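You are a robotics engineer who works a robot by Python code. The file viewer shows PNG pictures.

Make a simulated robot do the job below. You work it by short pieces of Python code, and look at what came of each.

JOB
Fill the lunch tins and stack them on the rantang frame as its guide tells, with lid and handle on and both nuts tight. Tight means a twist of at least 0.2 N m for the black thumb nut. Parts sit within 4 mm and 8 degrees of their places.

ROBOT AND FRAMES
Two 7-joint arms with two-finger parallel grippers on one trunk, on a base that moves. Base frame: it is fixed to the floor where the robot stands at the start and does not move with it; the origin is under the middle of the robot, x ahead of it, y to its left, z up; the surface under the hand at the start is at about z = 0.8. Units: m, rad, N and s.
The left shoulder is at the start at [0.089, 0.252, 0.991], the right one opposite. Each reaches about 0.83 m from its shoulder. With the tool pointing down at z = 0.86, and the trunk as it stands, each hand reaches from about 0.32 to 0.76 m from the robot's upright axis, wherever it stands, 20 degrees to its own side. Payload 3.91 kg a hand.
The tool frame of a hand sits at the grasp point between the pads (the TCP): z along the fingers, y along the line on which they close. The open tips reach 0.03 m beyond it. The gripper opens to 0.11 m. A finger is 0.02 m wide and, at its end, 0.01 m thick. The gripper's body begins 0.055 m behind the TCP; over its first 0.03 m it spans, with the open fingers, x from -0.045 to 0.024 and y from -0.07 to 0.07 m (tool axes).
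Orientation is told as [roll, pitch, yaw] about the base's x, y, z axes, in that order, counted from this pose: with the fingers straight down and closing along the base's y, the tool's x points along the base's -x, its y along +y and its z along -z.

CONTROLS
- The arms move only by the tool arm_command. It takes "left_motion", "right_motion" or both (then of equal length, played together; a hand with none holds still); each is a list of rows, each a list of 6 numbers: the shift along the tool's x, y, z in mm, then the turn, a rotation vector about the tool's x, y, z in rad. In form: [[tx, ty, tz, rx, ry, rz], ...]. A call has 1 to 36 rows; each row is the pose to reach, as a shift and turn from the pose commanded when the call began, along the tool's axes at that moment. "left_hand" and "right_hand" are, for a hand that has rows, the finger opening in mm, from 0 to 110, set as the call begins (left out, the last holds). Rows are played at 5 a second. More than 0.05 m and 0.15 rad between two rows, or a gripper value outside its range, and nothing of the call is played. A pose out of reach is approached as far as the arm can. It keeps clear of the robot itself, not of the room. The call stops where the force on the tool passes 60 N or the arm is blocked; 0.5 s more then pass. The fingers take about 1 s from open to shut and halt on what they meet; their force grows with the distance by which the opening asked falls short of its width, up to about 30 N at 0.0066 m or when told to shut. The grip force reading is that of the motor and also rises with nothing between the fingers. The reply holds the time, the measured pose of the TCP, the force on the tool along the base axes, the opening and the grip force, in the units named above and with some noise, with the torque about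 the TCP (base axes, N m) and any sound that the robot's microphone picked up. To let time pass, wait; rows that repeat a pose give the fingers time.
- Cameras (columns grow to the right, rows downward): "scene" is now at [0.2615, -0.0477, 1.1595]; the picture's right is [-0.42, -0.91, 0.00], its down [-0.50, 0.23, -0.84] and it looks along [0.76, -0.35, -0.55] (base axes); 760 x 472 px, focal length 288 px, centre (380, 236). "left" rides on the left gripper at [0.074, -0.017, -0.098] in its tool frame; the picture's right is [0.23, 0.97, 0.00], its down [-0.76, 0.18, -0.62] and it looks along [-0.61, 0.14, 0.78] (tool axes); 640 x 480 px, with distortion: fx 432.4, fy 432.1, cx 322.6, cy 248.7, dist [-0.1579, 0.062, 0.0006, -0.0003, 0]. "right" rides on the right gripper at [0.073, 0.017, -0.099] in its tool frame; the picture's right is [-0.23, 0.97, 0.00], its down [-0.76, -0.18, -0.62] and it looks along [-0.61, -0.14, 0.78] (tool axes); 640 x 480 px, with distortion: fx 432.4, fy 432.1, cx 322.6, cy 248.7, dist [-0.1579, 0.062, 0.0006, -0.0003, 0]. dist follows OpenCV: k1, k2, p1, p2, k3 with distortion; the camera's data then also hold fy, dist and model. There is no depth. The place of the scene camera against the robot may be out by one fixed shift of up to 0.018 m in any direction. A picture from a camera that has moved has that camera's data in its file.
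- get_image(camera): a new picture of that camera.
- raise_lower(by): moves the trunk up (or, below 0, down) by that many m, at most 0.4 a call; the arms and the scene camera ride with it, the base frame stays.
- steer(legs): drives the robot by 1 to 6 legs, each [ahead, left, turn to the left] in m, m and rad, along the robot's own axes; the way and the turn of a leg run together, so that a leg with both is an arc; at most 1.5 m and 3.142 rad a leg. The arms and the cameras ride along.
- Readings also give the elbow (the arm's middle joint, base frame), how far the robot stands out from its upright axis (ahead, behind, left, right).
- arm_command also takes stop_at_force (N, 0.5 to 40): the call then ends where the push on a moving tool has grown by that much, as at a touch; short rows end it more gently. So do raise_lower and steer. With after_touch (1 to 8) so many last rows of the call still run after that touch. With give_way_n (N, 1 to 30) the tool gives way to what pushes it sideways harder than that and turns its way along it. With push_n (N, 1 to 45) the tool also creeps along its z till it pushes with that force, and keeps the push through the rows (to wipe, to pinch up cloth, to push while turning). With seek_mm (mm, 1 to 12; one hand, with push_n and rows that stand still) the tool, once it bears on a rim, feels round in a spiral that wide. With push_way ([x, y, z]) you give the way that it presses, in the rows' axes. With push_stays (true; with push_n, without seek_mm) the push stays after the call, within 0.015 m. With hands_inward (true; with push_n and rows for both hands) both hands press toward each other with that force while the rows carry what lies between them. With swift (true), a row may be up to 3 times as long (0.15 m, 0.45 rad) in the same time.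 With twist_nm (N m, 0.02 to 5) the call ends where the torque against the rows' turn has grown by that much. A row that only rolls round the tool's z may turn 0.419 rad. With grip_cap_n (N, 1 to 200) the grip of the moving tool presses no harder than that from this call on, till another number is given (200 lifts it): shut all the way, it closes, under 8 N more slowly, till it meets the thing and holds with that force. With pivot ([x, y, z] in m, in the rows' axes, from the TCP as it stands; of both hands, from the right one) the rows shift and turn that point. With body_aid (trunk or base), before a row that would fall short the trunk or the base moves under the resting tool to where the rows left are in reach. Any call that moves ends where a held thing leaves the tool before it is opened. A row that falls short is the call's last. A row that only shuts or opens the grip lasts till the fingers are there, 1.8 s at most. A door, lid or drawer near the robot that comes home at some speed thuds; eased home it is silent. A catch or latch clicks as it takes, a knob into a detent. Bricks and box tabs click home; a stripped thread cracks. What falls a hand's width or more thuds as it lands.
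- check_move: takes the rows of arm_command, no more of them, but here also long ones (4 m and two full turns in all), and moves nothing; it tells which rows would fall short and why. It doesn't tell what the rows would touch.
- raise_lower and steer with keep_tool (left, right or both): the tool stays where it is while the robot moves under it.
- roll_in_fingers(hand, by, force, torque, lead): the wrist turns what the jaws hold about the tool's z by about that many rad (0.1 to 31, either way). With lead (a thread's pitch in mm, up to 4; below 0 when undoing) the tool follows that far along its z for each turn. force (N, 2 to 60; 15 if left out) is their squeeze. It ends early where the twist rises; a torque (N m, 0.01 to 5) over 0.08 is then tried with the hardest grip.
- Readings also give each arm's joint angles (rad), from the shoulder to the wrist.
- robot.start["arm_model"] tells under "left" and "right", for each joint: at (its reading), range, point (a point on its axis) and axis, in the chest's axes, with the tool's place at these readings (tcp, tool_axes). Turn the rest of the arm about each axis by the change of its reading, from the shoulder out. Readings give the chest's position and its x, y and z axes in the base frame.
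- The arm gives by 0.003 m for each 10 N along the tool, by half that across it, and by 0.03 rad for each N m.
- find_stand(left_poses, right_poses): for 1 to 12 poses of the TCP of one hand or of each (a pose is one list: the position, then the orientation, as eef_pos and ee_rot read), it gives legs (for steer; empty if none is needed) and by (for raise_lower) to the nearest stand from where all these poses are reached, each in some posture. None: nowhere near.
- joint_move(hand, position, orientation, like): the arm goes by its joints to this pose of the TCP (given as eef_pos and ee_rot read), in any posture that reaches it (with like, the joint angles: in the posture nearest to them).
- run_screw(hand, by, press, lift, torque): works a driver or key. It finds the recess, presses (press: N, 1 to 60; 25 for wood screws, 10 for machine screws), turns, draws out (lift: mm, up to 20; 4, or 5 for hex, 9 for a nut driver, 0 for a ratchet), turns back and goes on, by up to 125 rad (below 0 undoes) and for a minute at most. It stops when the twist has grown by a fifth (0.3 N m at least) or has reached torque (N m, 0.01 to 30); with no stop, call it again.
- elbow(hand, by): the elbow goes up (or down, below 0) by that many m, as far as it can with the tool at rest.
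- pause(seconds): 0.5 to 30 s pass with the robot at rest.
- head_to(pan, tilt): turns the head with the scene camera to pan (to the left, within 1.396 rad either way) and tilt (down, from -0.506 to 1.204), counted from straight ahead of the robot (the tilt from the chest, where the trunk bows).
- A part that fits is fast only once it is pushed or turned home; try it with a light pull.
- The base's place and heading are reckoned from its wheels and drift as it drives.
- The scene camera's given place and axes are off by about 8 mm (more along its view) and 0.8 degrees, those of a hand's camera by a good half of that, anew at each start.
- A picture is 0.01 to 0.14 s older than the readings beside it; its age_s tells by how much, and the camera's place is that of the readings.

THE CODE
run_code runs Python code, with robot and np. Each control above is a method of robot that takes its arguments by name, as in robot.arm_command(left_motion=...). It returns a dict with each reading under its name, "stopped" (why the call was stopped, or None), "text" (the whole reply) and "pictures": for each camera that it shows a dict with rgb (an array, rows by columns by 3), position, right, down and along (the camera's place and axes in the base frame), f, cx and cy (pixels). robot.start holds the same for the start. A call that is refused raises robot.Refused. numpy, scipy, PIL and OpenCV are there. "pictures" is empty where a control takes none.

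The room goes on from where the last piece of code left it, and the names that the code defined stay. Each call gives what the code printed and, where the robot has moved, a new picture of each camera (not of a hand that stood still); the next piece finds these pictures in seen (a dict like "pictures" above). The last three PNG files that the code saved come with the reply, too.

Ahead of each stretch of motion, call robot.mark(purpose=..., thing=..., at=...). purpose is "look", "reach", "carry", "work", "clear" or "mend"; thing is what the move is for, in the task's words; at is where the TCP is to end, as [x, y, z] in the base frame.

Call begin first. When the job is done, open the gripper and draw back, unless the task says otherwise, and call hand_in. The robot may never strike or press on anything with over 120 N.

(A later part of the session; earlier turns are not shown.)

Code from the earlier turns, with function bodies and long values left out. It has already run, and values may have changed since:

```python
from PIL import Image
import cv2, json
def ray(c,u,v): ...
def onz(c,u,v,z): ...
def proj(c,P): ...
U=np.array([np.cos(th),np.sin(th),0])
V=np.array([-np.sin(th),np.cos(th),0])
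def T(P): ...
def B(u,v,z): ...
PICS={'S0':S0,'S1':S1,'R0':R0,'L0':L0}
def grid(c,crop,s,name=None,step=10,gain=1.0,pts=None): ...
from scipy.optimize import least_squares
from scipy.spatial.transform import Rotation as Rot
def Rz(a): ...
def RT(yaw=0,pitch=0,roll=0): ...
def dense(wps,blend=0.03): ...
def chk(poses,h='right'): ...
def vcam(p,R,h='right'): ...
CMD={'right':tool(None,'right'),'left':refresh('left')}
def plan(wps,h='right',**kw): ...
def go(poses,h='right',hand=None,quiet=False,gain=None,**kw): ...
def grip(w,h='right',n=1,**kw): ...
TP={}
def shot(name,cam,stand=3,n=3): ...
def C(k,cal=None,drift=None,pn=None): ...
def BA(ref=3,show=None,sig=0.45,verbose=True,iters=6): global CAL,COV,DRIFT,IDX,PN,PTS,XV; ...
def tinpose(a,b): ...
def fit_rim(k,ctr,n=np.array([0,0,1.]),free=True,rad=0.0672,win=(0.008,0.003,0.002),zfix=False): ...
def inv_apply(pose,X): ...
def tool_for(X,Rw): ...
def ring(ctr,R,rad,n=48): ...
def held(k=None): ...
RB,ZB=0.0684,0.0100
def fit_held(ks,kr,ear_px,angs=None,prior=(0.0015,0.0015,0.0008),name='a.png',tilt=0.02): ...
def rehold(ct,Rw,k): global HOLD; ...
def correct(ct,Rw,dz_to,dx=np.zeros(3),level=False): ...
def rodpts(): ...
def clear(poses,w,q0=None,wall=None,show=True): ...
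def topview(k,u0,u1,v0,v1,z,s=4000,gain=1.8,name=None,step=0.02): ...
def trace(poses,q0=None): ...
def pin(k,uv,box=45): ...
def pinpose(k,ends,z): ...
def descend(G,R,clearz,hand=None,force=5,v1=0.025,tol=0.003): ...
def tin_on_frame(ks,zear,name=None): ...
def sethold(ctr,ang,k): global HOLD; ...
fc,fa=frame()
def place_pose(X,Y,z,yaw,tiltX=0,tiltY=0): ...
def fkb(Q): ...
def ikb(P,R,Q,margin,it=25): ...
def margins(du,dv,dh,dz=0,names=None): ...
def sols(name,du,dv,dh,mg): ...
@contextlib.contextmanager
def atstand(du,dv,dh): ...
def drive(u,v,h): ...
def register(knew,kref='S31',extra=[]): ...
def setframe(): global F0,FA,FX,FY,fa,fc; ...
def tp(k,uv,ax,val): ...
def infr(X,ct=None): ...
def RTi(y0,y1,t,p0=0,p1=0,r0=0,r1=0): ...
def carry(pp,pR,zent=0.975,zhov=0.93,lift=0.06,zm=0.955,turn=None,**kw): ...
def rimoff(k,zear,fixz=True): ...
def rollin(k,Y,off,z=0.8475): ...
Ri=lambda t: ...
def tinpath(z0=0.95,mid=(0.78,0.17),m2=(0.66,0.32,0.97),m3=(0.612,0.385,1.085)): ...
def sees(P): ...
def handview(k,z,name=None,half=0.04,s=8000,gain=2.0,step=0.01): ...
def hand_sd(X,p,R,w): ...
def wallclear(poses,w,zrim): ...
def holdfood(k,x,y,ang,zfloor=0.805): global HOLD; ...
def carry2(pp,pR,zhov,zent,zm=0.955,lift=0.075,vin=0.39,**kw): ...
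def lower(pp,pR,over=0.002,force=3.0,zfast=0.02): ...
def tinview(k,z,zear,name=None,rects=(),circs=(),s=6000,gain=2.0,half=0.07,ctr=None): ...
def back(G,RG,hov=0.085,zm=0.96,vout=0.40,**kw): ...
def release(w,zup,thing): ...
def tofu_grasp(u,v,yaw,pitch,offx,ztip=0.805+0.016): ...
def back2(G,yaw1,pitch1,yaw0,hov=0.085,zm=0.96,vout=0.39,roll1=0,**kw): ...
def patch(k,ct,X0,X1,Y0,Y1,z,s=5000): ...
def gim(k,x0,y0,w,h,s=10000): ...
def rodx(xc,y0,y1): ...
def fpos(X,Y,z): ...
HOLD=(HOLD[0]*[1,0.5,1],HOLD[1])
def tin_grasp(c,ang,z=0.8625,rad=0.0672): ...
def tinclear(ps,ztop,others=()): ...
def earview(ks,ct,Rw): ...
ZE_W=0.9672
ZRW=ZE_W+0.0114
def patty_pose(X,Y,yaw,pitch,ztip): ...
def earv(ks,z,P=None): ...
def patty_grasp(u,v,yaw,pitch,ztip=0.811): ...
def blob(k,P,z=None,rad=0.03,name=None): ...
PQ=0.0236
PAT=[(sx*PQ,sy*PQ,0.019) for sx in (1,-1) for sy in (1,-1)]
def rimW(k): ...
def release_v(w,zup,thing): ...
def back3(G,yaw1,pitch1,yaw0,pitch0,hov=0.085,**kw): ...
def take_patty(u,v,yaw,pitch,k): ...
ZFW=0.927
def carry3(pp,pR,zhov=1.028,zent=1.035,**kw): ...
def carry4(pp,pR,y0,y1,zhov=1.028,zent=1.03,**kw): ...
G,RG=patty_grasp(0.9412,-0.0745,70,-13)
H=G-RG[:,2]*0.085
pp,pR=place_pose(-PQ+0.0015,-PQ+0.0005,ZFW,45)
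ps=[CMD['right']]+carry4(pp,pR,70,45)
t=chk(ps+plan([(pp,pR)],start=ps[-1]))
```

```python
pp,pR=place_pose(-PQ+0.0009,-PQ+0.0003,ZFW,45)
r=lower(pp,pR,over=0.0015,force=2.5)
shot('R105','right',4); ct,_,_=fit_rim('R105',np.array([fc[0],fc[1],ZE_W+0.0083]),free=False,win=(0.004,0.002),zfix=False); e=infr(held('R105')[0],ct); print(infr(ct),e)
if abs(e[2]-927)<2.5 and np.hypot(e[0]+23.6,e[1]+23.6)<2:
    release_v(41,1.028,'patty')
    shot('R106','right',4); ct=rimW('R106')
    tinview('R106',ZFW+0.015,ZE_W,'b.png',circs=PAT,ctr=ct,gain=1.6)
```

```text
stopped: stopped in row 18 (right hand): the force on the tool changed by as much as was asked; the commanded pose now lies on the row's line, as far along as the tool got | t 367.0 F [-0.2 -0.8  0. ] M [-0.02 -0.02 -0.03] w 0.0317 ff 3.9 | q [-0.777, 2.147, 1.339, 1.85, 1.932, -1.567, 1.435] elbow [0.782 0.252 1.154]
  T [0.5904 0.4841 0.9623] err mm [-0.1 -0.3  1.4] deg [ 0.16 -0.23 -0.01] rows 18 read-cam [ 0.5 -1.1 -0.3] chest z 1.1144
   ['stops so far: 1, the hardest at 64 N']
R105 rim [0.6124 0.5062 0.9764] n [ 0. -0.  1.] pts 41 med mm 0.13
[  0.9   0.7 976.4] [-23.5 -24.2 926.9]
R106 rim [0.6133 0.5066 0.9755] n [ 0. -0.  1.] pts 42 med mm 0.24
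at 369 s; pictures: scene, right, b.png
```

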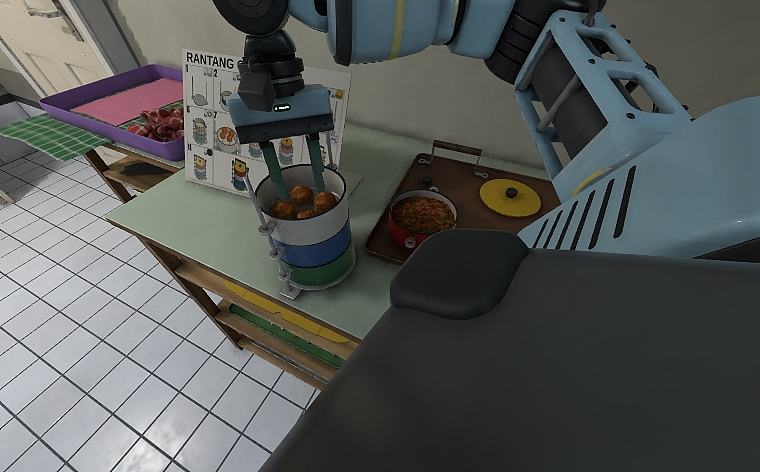

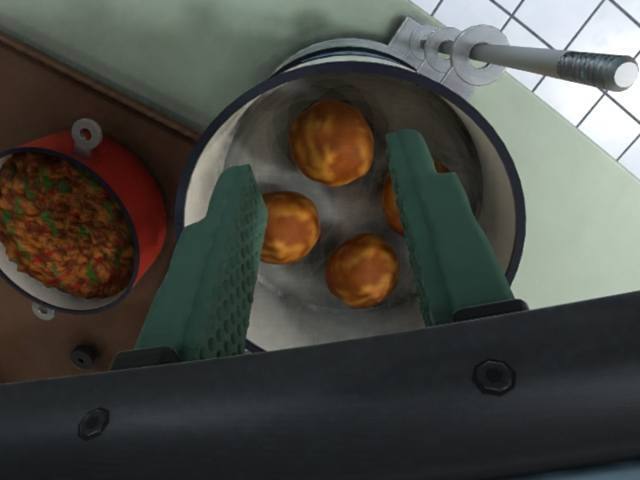

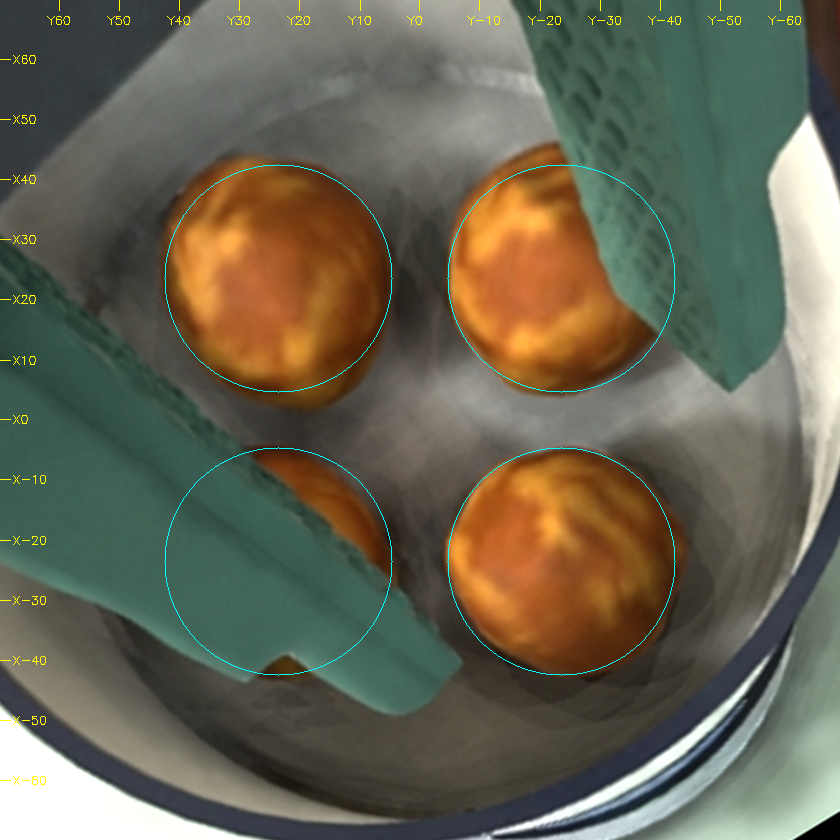

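```python
rc,ra=tinpose('red_ear','red_ear2'); print(T(rc),ra)
def unwrap(k,ctr,a0,a1,rad=0.0668,z0=0.83,z1=0.872,s=9000):
    c=C(k); A=np.radians(np.linspace(a0,a1,int(np.radians(a1-a0)*rad*s))); Z=np.linspace(z1,z0,int((z1-z0)*s))
    AA,ZZ=np.meshgrid(A,Z); P=np.array([ctr[0],ctr[1],0])+rad*(np.cos(AA)[...,None]*U+np.sin(AA)[...,None]*V)+ZZ[...,None]*np.array([0,0,1.])
    uv=proj(c,P.reshape(-1,3)).reshape(*AA.shape,2).astype(np.float32)
    im=np.clip(cv2.remap(c['rgb'],uv[...,0],uv[...,1],cv2.INTER_CUBIC)*2.0,0,255).astype(np.uint8).copy()
    for z in np.arange(z0,z1,0.005): y=int((z1-z)*s); cv2.line(im,(0,y),(12,y),(0,255,255),1); cv2.putText(im,f'{z:.3f}',(14,y+4),0,0.4,(0,255,255),1)
    for a in range(a0,a1,15): cv2.putText(im,str(a),(int((a-a0)/(a1-a0)*im.shape[1]),12),0,0.4,(255,255,0),1)
    cv2.putText(im,k,(im.shape[1]-50,im.shape[0]-8),0,0.5,(0,255,0),1)
    return im
print([x for x in sees(rc+[0,0,0.0]) if x[0][0]=='R' and x[2]<0.42])
Image.fromarray(np.vstack([unwrap(k,rc,-130,-10,s=7000) for k in ['R106','R78','R89']])).save('a.png')
grid(C('R78'),(20,160,220,340),5,'b.png',gain=1.8,step=20);
```

```text
[0.777  0.348  0.8548] 3.536966380009215
[('R22', [283.0, 304.0], 0.4), ('R23', [280.0, 305.0], 0.4), ('R47', [272.0, 243.0], 0.4), ('R48', [272.0, 248.0], 0.4), ('R78', [138.0, 271.0], 0.36), ('R83', [271.0, 244.0], 0.4), ('R85', [257.0, 329.0], 0.33), ('R104', [60.0, 231.0], 0.38), ('R106', [62.0, 231.0], 0.38)]
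at 369 s; pictures: a.png, b.png
```

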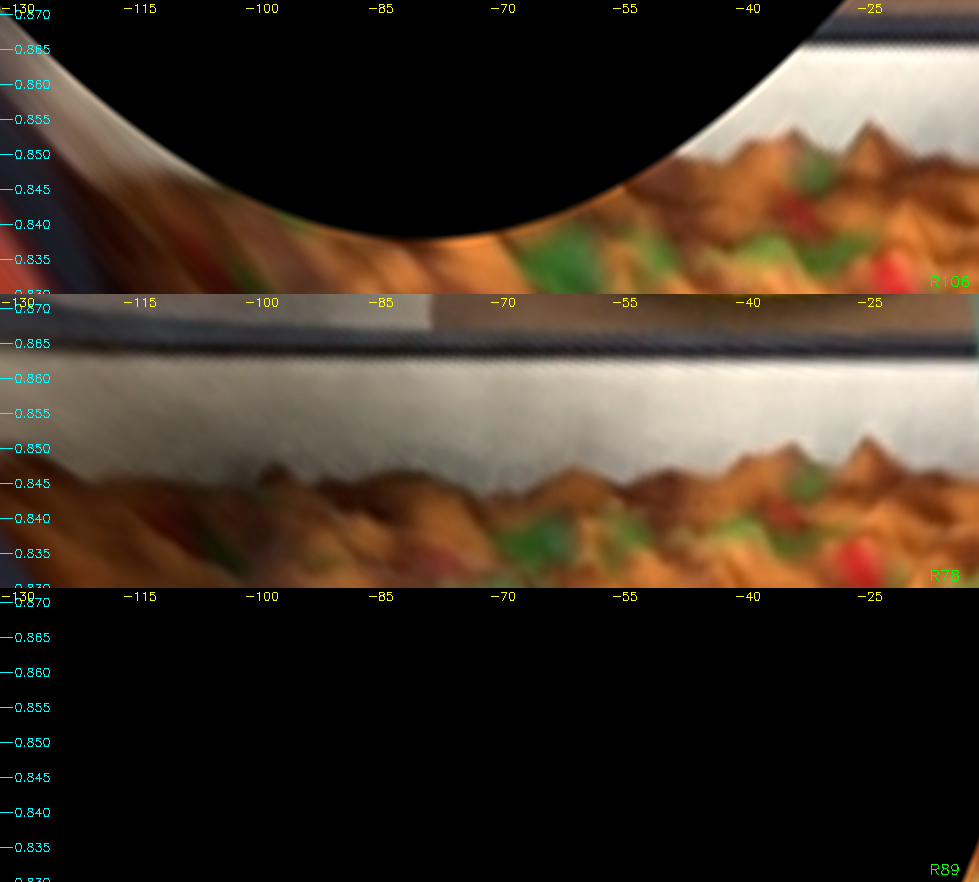

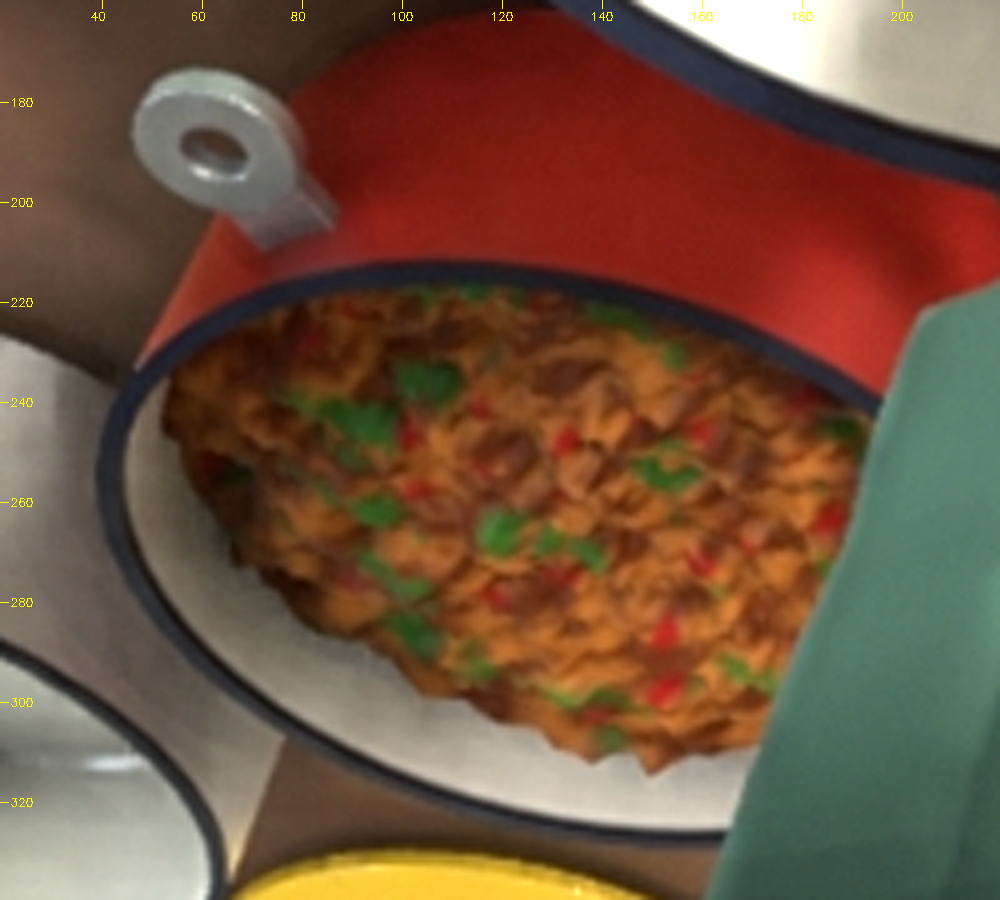

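```python
G,RG=tin_grasp(rc,ra,z=0.879); H=G+[0,0,0.052]
ps=plan([(B(0.61,0.41,1.028),RT(38,-6)),(B(0.69,0.325,0.995),RT(18,0)),(H+[0,0,0.015]-0.012*U+0.006*V,RG),(H,RG)],blend=0.025)
t=chk(ps+plan([(G,RG)],start=ps[-1])); print(len(ps),t); clear(ps,0.041)
if t.startswith('every'):
    robot.mark(purpose='reach',thing='red tin',at=[float(x) for x in G])
    r=go(ps,hand=20,grip_cap_n=200)
    shot('R107','right',4)
    ct,n,pts=fit_rim('R107',rc+[0,0,0.0078],free=False,zfix=True,win=(0.005,0.002))
    c=C('R107'); grid(c,(240,0,640,300),3,'a.png',gain=1.5,step=40,pts=list(pts)+list(proj(c,np.array([PTS['red_ear'],PTS['red_ear2']]))))
```

```text
11 every row is in reach
{'body': 32.3, 'finger': 37.4, 'flange': 80.6, 'camera': 89.3, 'bracket': 103.4, 'stated': 29.2, 'wrist': 118.1, 'neck': 115.6, 'bulb': 101.5} q [-0.58  1.24  1.26  2.2   1.53 -1.78  1.65] elbow [ 0.794 -0.021  1.059] joint margin 0.18 ik err 0.0002
stopped: None | t 371.7 F [-0.7 -0.3 -0.9] M [-0.    0.01  0.02] w 0.0206 ff 0.0 | q [-0.623, 1.244, 1.302, 2.204, 1.543, -1.765, 1.649] elbow [ 0.795 -0.022  1.063]
  T [0.7821 0.2811 0.9314] err mm [0.9 0.1 0.4] deg [ 0.03 -0.11  0.05] rows 11 read-cam [-0.1  0.6  0.2] chest z 1.1126
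   ['stops so far: 1, the hardest at 64 N']
R107 rim [0.778  0.3488 0.8626] n [-0. -0.  1.] pts 32 med mm 0.1
at 372 s; pictures: scene, right, a.png
```

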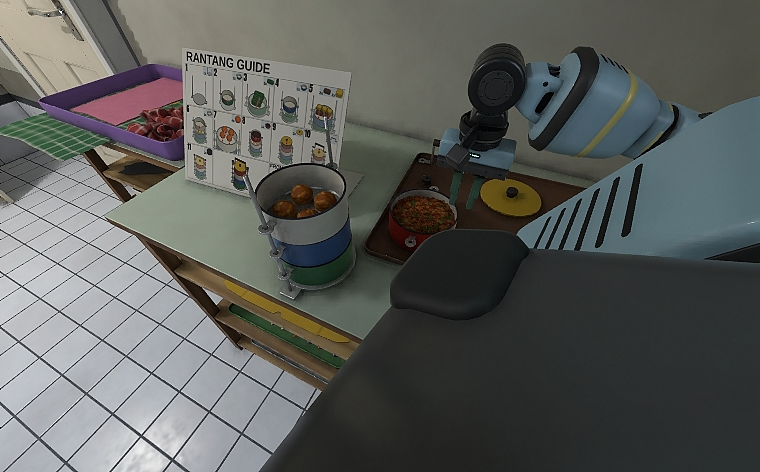

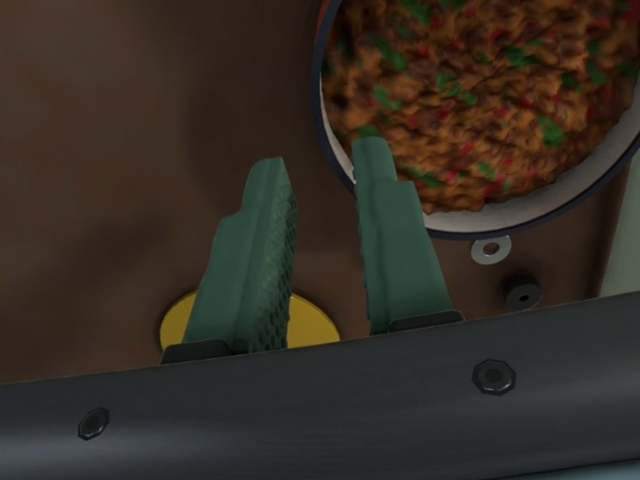

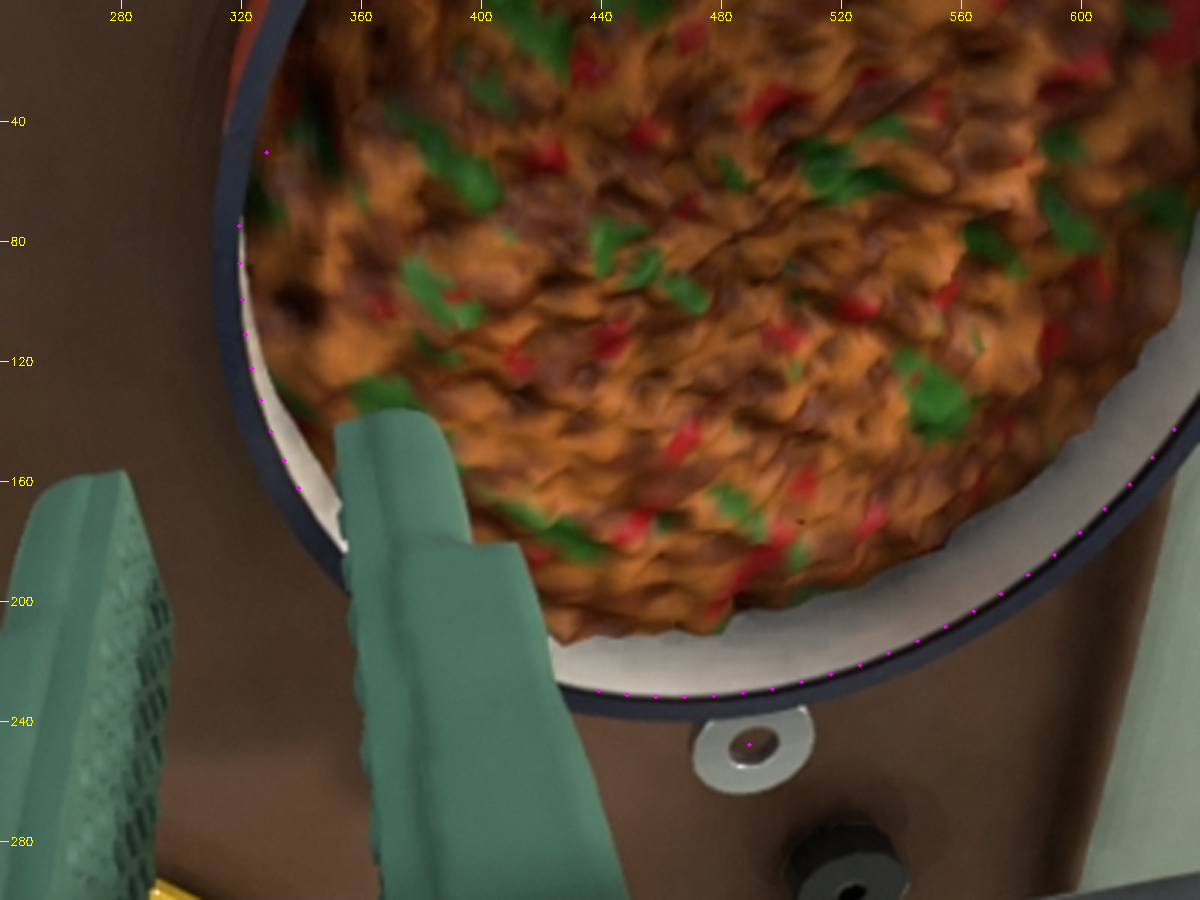

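```python
for a,b in [((368,132),(103,287)),((388,97),(96,262.5)),((366,102),(88,275)),((443,80),(119.5,265)),((326,65),(66,254))]:
    o1,d1=ray(C('R107'),*a); o2,d2=ray(C('R78'),*b)
    t_=np.linalg.lstsq(np.array([d1,-d2]).T,o2-o1,rcond=None)[0]; X1=o1+d1*t_[0]; X2=o2+d2*t_[1]
    print(T(X1),np.linalg.norm(X1-X2).round(4),'r',np.linalg.norm((X1-ct)[:2]).round(4))
```

```text
[0.7947 0.2987 0.8464] 0.0015 r 0.0528
[0.7818 0.3091 0.8424] 0.0095 r 0.0398
[0.78   0.2994 0.849 ] 0.0032 r 0.0495
[0.7757 0.3315 0.8483] 0.0022 r 0.0174
[0.7659 0.2851 0.8361] 0.0053 r 0.0649
at 372 s; pictures: none, as the robot has not moved
```

```python
rc2=np.array([ct[0],ct[1],rc[2]])
G,RG=tin_grasp(rc2,ra,z=0.878)
r=descend(G,RG,0.025,force=3)
if r is not None and not r['stopped']:
    r=grip(0,grip_cap_n=200)
shot('R108','right',4)
print(T(TP['R108'][0]),(1000*inv_apply(TP['R108'],rc2)).round(1))
```

```text
stopped: None | t 374.3 F [ 0.7 -0.2  0.2] M [0.   0.02 0.01] w 0.0206 ff 0.0 | q [-0.663, 1.234, 1.157, 2.199, 1.44, -1.611, 1.641] elbow [ 0.789 -0.026  1.058]
  T [0.7814 0.2815 0.8784] err mm [-0.7 -0.2  0.4] deg [ 0.05 -0.18  0.05] rows 5 read-cam [-0.1 -0.3  0.4] chest z 1.1125
   ['stops so far: 1, the hardest at 64 N']
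stopped: None | t 374.8 F [1.1 0.1 0.1] M [-0.05 -0.    0.02] w 0.0048 ff 30.4 | q [-0.663, 1.234, 1.157, 2.199, 1.44, -1.611, 1.641] elbow [ 0.789 -0.026  1.058]
  T [0.7815 0.2814 0.8784] err mm [-0.7 -0.3  0.4] deg [ 0.06 -0.14  0.11] rows 1 read-cam [-0.1 -0.4  0.3] chest z 1.1125
   ['stops so far: 1, the hardest at 64 N']
[0.7815 0.2814 0.8784] [-0.8 67.4 23.6]
at 375 s; pictures: scene, right
```

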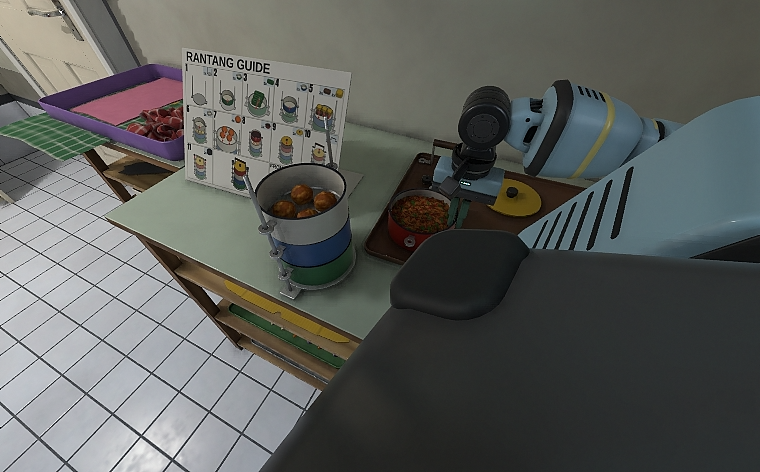

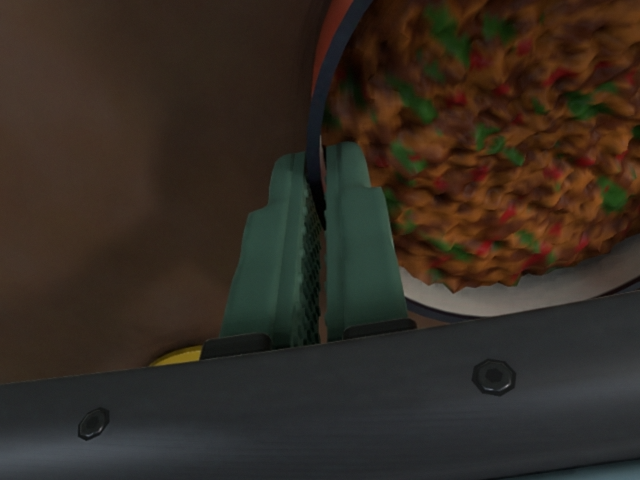

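```python
sethold(rc2,ra,'R108')
hp,hR=tool_for(fc+[0,0,0.011],Rz(fa))
robot.mark(purpose='carry',thing='red tin',at=[float(x) for x in hp-[0,0,0.046]])
p,R=CMD['right']
r=go(plan([(p+[0,0,0.025],R)],v=0.008),gain=0)
shot('R109','right',4)
Image.fromarray(np.hstack([PICS[k]['rgb'][0:340,280:640] for k in ['R108','R109']])).resize((1440,680),Image.BICUBIC).save('a.png')
def flow(ka,kb,box=(370,10,630,270)):
    a=cv2.cvtColor(PICS[ka]['rgb'],cv2.COLOR_RGB2GRAY); b=cv2.cvtColor(PICS[kb]['rgb'],cv2.COLOR_RGB2GRAY)
    a=cv2.normalize(a.astype(np.float32)/(cv2.GaussianBlur(a,(0,0),15)+5.0),None,0,255,cv2.NORM_MINMAX).astype(np.uint8) if False else np.clip(110*a.astype(np.float32)/(cv2.GaussianBlur(a.astype(np.float32),(0,0),12)+2),0,255).astype(np.uint8)
    b=np.clip(110*b.astype(np.float32)/(cv2.GaussianBlur(b.astype(np.float32),(0,0),12)+2),0,255).astype(np.uint8)
    P0=np.array([[x,y] for x in range(420,621,25) for y in range(30,241,25)],np.float32)
    P1,st,er=cv2.calcOpticalFlowPyrLK(a,b,P0[:,None],None,winSize=(31,31),maxLevel=3); P1=P1[:,0]; ok=st[:,0]>0
    p_,R_=TP[ka]; c=vcam(p_,R_); X=np.array([onz(c,u,v,0.849) for u,v in P0[ok]])
    def f(x): return (proj(c,(X-p_)@Rot.from_rotvec(R_@x[3:]).as_matrix().T+p_+R_@x[:3])-P1[ok]).ravel()
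    s=least_squares(f,np.zeros(6),loss='cauchy',x_scale=0.001,f_scale=0.5)
    print('slip in tool: mm',(1000*s.x[:3]).round(2),'deg',np.degrees(s.x[3:]).round(2),'res',np.median(np.abs(s.fun)).round(2)); return s.x
x=flow('R108','R109')
```

```text
in hand [-0.8 67.4 23.6]
stopped: None | t 376.5 F [-1.3  0.5 -3.9] M [-0.26 -0.02 -0.01] w 0.0048 ff 30.3 | q [-0.653, 1.244, 1.225, 2.201, 1.489, -1.684, 1.648] elbow [ 0.796 -0.023  1.064]
  T [0.7815 0.2824 0.9035] err mm [-0.7  0.7  0.5] deg [-0.39 -0.21  0.08] rows 6 read-cam [-0.2 -0.2 -0.3] chest z 1.1147
   ['stops so far: 1, the hardest at 64 N']
slip in tool: mm [ 0.24  0.23 -0.34] deg [0.53 0.04 0.29] res 0.12
at 376 s; pictures: scene, right, a.png
```

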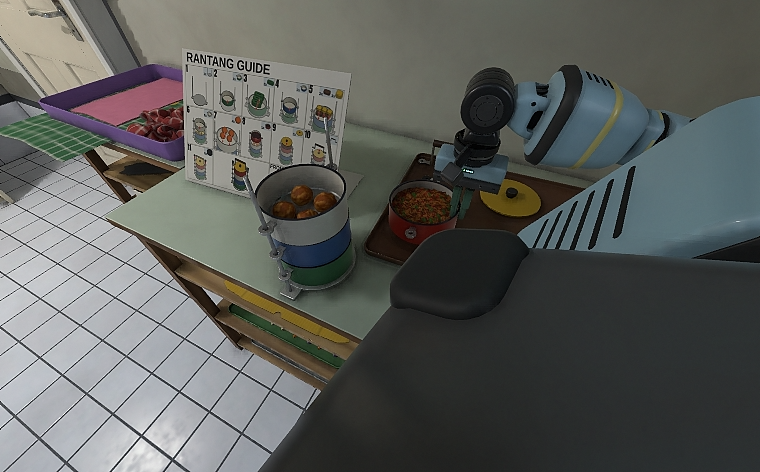

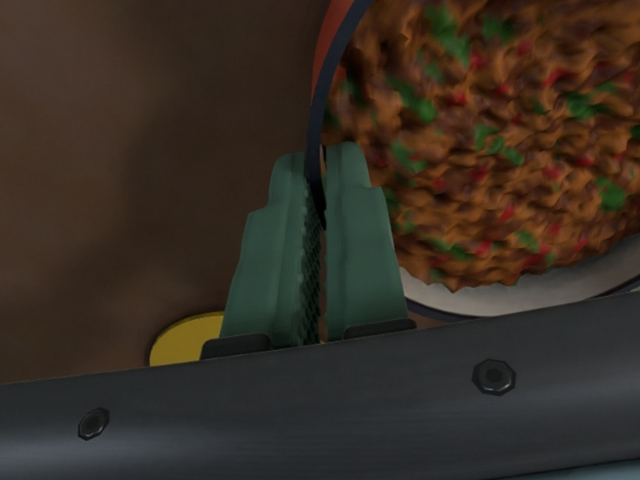

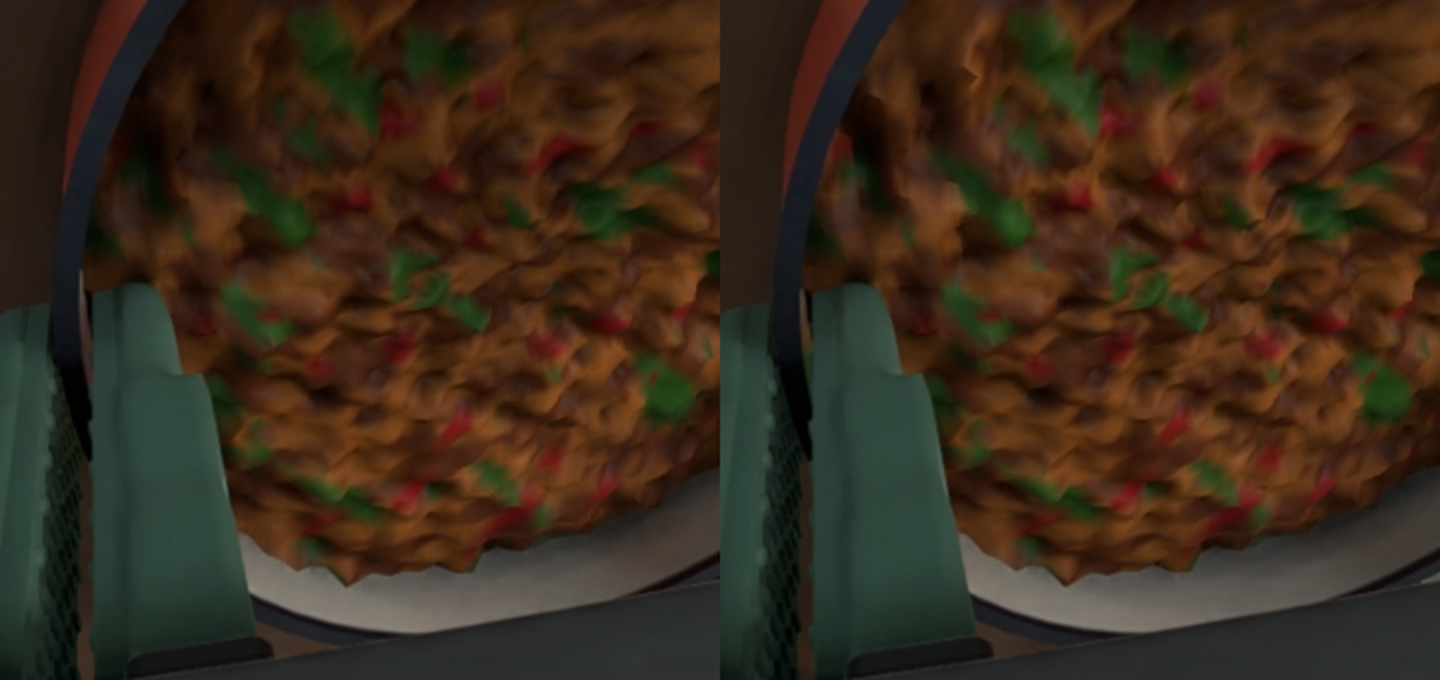

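```python
dR=Rot.from_rotvec(x[3:]).as_matrix(); HOLD=(dR@HOLD[0]+x[:3]+[0.0017,0,0],dR@HOLD[1]); print(1000*HOLD[0])
hp,hR=tool_for(fc+[0,0,0.0105],Rz(fa)); print(T(hp))
p,R=CMD['right']
for wp in [[(0.775,0.285,0.95),(0.72,0.305,1.03),(0.65,0.345,1.075),(0.615,0.39,1.097)],[(0.775,0.29,0.95),(0.735,0.33,1.03),(0.67,0.355,1.075),(0.617,0.39,1.097)]]:
    ps=plan([(B(*w_),RR) for w_,RR in zip(wp,[R,RT(2),hR,hR])]+[(hp+[0,0,0.004],hR),(hp,hR)],blend=0.02,v=0.025,ease=(0.25,0.2))
    print(len(ps),chk(ps))
    Pd,Rd=dense([CMD['right']]+ps,0); tinclear(list(zip(Pd[::3],Rd.as_matrix()[::3])),ZRW)
    Q=trace(ps); print(Q.min(0).round(2),Q.max(0).round(2))
```

```text
[ 0.8424 67.4456 23.9238]
[0.6128 0.4378 1.0911]
18 every row is in reach
{'stack': -1.0, 'rod_body': 13.5, 'rod_ear': 9.0}
[-0.65  1.24  1.24  2.    1.5  -1.95  1.65] [-0.46  2.04  1.51  2.27  2.01 -1.69  2.36]
18 every row is in reach
{'stack': -3.1, 'rod_body': 12.5, 'rod_ear': 7.4}
[-0.65  1.24  1.24  2.    1.5  -1.93  1.65] [-0.45  2.04  1.49  2.2   2.   -1.69  2.35]
at 376 s; pictures: scene
```

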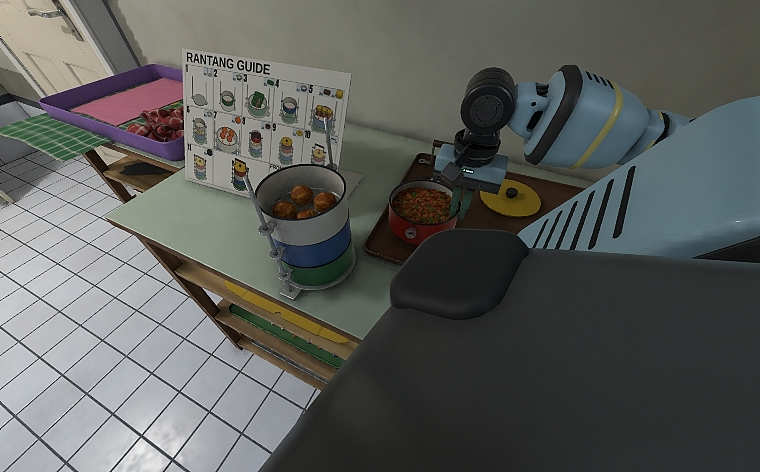

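```python
cands=[]
for wp in [[(0.775,0.28,0.96),(0.725,0.295,1.055),(0.655,0.335,1.09),(0.615,0.385,1.099)],[(0.775,0.285,0.97),(0.745,0.30,1.06),(0.66,0.335,1.092),(0.615,0.385,1.099)]]:
    ps=plan([(B(*w_),RR) for w_,RR in zip(wp,[R,RT(2),hR,hR])]+[(hp+[0,0,0.004],hR),(hp,hR)],blend=0.02,v=0.025,ease=(0.25,0.2))
    print(len(ps),chk(ps)); cands.append(ps)
    Pd,Rd=dense([CMD['right']]+ps,0); tinclear(list(zip(Pd[::3],Rd.as_matrix()[::3])),ZRW)
    Q=trace(ps); print(Q.min(0).round(2),Q.max(0).round(2))
```

```text
19 every row is in reach
{'stack': 20.7, 'rod_body': 13.6, 'rod_ear': 8.2}
[-1.13  1.24  1.24  2.    1.5  -1.99  1.65] [-0.5   2.04  2.21  2.25  2.02 -1.69  2.37]
19 right hand would fall short: row 10 (row 10: joint 1, 6 at its end (1 is at the shoulder); short by 0.004 m and 0.0 rad; another posture of the arm reaches the last pose; with body_aid the robot looks for a place from which the rows are in reach)
{'stack': 26.1, 'rod_body': 13.6, 'rod_ear': 8.2}
[-1.13  1.24  1.24  2.    1.5  -1.99  1.65] [-0.29  2.05  2.21  2.22  2.04 -1.69  2.34]
at 376 s; pictures: scene
```

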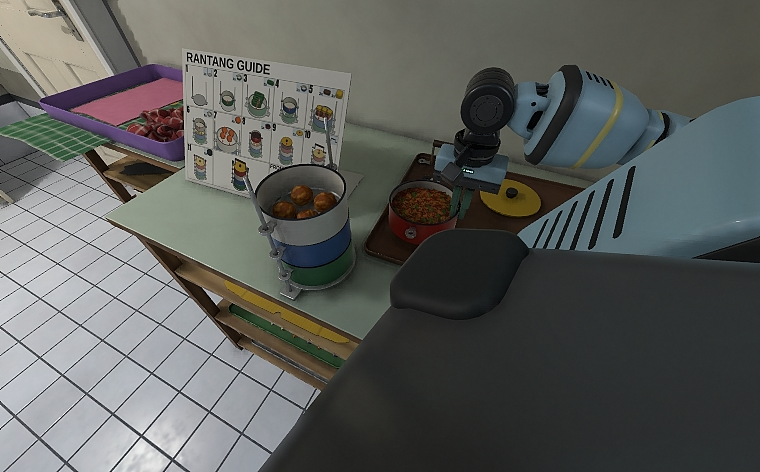

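```python
def mk(wp,dz=0): return plan([(B(w_[0],w_[1],w_[2]+dz),RR) for w_,RR in zip(wp,[R,RT(2),hR,hR])]+[(hp+[0,0,0.004],hR),(hp,hR)],blend=0.02,v=0.025,ease=(0.25,0.2))
W=[[(0.775,0.28,0.96),(0.725,0.30,1.048),(0.655,0.34,1.085),(0.615,0.388,1.098)],
   [(0.785,0.30,0.96),(0.77,0.335,1.055),(0.68,0.345,1.08),(0.615,0.38,1.098)],
   [(0.76,0.278,0.95),(0.665,0.285,1.04),(0.625,0.33,1.08),(0.613,0.39,1.098)]]
for wp in W:
    ps=mk(wp); Pd,Rd=dense([CMD['right']]+ps,0); tinclear(list(zip(Pd[::3],Rd.as_matrix()[::3])),ZRW)
    print(len(ps),[chk(mk(wp,dz))[:22] for dz in (0,0.008,0.016,0.03)])
```

```text
{'stack': 13.3, 'rod_body': 13.6, 'rod_ear': 8.2}
18 ['every row is in reach', 'every row is in reach', 'right hand would fall ', 'right hand would fall ']
{'stack': 17.6, 'rod_body': 13.6, 'rod_ear': 8.2}
19 ['every row is in reach', 'every row is in reach', 'right hand would fall ', 'right hand would fall ']
{'stack': 3.3, 'rod_body': 13.6, 'rod_ear': 7.4}
19 ['every row is in reach', 'every row is in reach', 'every row is in reach', 'every row is in reach']
at 376 s; pictures: scene
```

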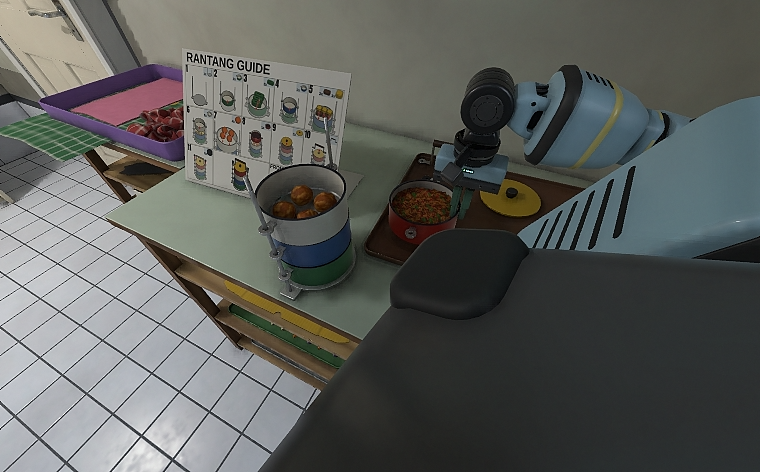

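```python
wp=[(0.76,0.278,0.965),(0.668,0.283,1.058),(0.625,0.33,1.09),(0.613,0.39,1.10)]
ps=mk(wp); Pd,Rd=dense([CMD['right']]+ps,0); tinclear(list(zip(Pd[::3],Rd.as_matrix()[::3])),ZRW)
t=chk(ps); print(len(ps),t,chk(mk(wp,0.01))[:22])
if t.startswith('every'):
    r=go(ps)
    shot('R110','right',4); shot('S110','scene',4,8); register('S110'); c=C('S110')
    flow('R108','R110')
    hc,hRw=held('R110'); e=proj(c,hc-0.086*hRw[:,0])[0]; print(T(hc),e)
    x0,y0=int(e[0])-17,int(e[1])-16
    grid(c,(x0,y0,x0+36,y0+36),24,'b.png',gain=1.5,step=2,pts=[proj(c,PTS['Rf_top'])[0],e])
```

```text
{'stack': 16.9, 'rod_body': 13.6, 'rod_ear': 8.2}
19 every row is in reach every row is in reach
stopped: None | t 380.5 F [ 0.7 -0.2 -5. ] M [-0.32  0.04  0.03] w 0.0048 ff 30.3 | q [-0.499, 2.04, 1.463, 2.002, 1.96, -1.812, 2.316] elbow [0.795 0.201 1.197]
  T [0.612  0.4377 1.091 ] err mm [-0.8 -0.2 -0.1] deg [-0.11  0.06  0.07] rows 19 read-cam [ 0.5 -0.3 -0.3] chest z 1.1146
   ['stops so far: 1, the hardest at 64 N']
S110 registered on 11 pn [ 0.4  0.2  0.4  0.2  1.5 -0.5] med px 0.1
slip in tool: mm [ 0.37  0.22 -0.74] deg [0.69 0.25 0.38] res 0.16
[0.6107 0.5053 1.0676] [241.5373 168.1991]
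at 381 s; pictures: scene, right, b.png
```

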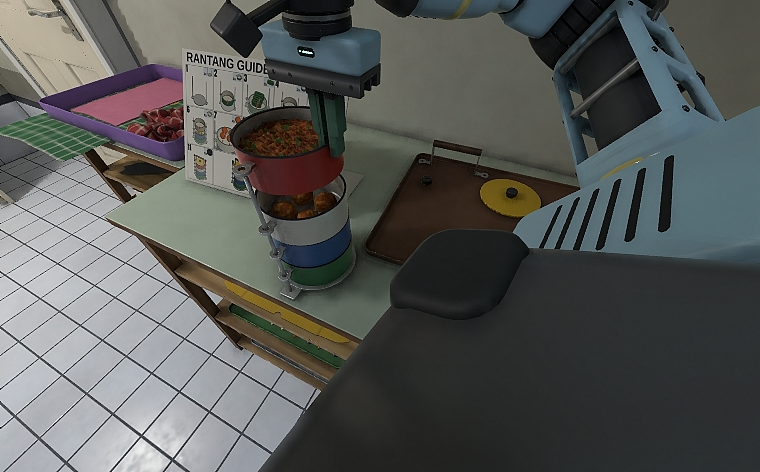

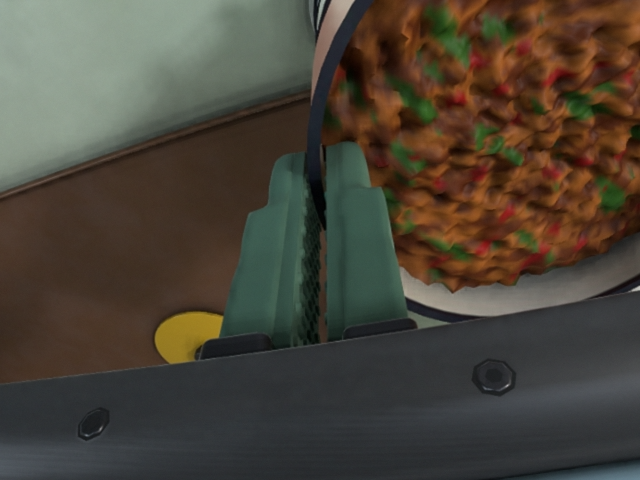

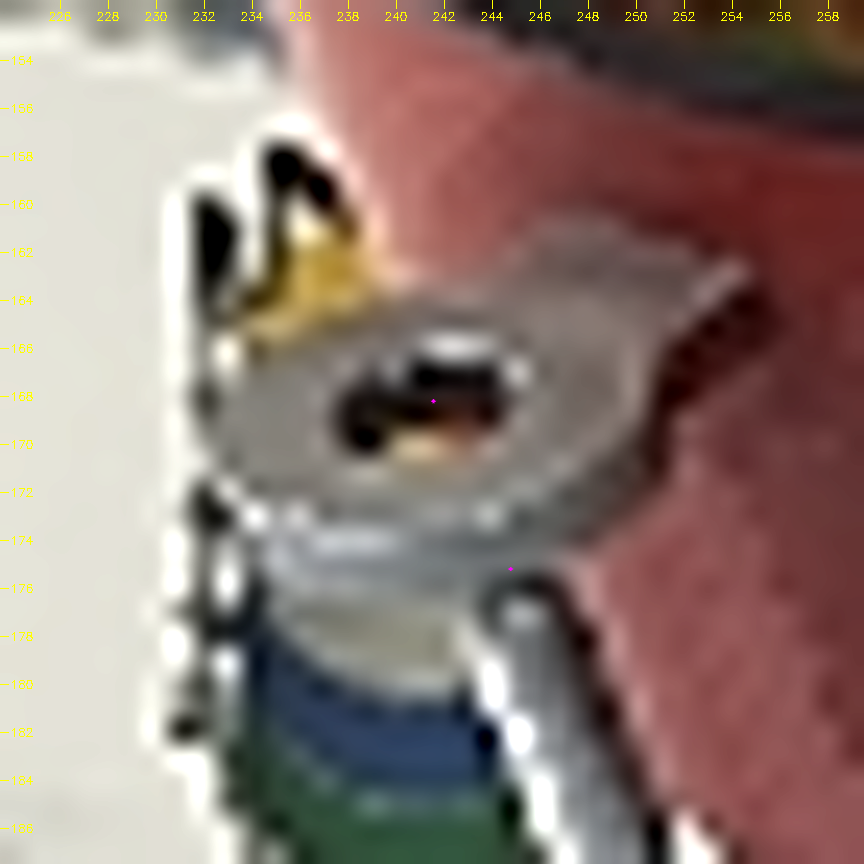

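```python
ct,Rw=fit_held('S110','R110',np.array([241.5,168.2]),angs=np.arange(30,250,5),name=None,prior=(0.0008,0.0008,0.0006),tilt=0.006)
pc,Rc=correct(ct,Rw,0.005,level=True); print(T(pc-CMD['right'][0])*1000,T(pc), np.degrees(T(Rot.from_matrix(Rc@CMD['right'][1].T).as_rotvec())))
grid(c,(220,100,350,200),8,'a.png',gain=2.0,pts=list(proj(c,ring(ct+ZB*Rw[:,2],Rw,RB)+[ct-0.086*Rw[:,0],ct+0.086*Rw[:,0],PTS['Rf_top'],PTS['Rb_top']])));
```

```text
shift mm [-0.5 -0.1 -0.6] rot deg [-0.03  0.15  0.04] pts 40 res 0.09 [-0.08  0.57] tilt [0.0037 0.0024 1.    ]
front ear-rod [-1.3 -0.5  9.8] back [-1.6 -0.1  9.4]
[ 1.2403  0.2298 -4.7822] [0.6137 0.438  1.0863] [ 0.1347 -0.2107 -0.1128]
at 381 s; pictures: a.png
```

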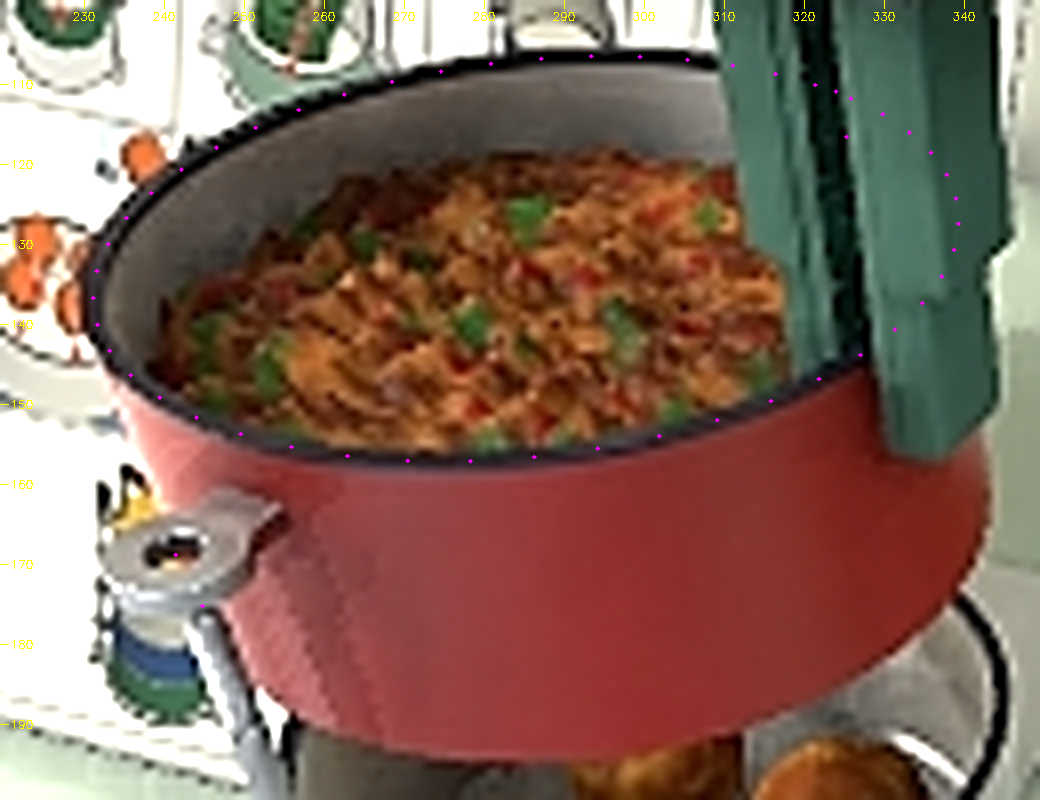

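```python
rehold(ct,Rw,'R110')
go(plan([(pc,Rc)],v=0.004),gain=0)
p,R=CMD['right']
pa=np.array([p[0],p[1],1.056]); pb=np.array([p[0],p[1],1.039])
ps=plan([(pa,R)],v=0.003,ease=(0.35,1))+plan([(pb,R)],v=0.002,start=(pa,R),ease=(1,1))
r=go(ps,stop_at_force=4.5,gain=0)
shot('R111','right',4); print(T(held('R111')[0])); flow('R110','R111')
shot('S111','scene',4,6); register('S111'); grid(C('S111'),(230,120,370,300),5,'a.png',gain=1.8);
```

```text
stopped: None | t 381.6 F [-0.7 -0.2 -4. ] M [-0.28 -0.02  0.03] w 0.0048 ff 30.0 | q [-0.504, 2.035, 1.454, 2.007, 1.946, -1.801, 2.313] elbow [0.796 0.2   1.191]
  T [0.614  0.4386 1.0874] err mm [0.3 0.5 1.2] deg [-0.   -0.02  0.07] rows 4 read-cam [ 0.  -0.2  0.4] chest z 1.1146
   ['stops so far: 1, the hardest at 64 N']
stopped: stopped in row 19 (right hand): the force on the tool changed by as much as was asked; the commanded pose now lies on the row's line, as far along as the tool got | t 386.0 F [ 0.5  0.4 -2.9] M [-0.28  0.04 -0.03] w 0.0048 ff 29.5 | q [-0.548, 2.002, 1.395, 2.072, 1.881, -1.716, 2.318] elbow [0.795 0.196 1.182]
  T [0.613  0.438  1.0463] err mm [-0.7 -0.   7.3] deg [0.05 0.08 0.12] rows 21 read-cam [-0.4  0.1 -0.3] chest z 1.1146
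   ['stops so far: 1, the hardest at 64 N']
[0.6113 0.5056 1.0226]
slip in tool: mm [ 0.11 -0.14  0.04] deg [-0.05 -0.03 -0.01] res 0.04
S111 registered on 12 pn [ 0.4  0.   0.4  0.1  1.6 -0.5] med px 0.13
at 386 s; pictures: scene, right, a.png
```

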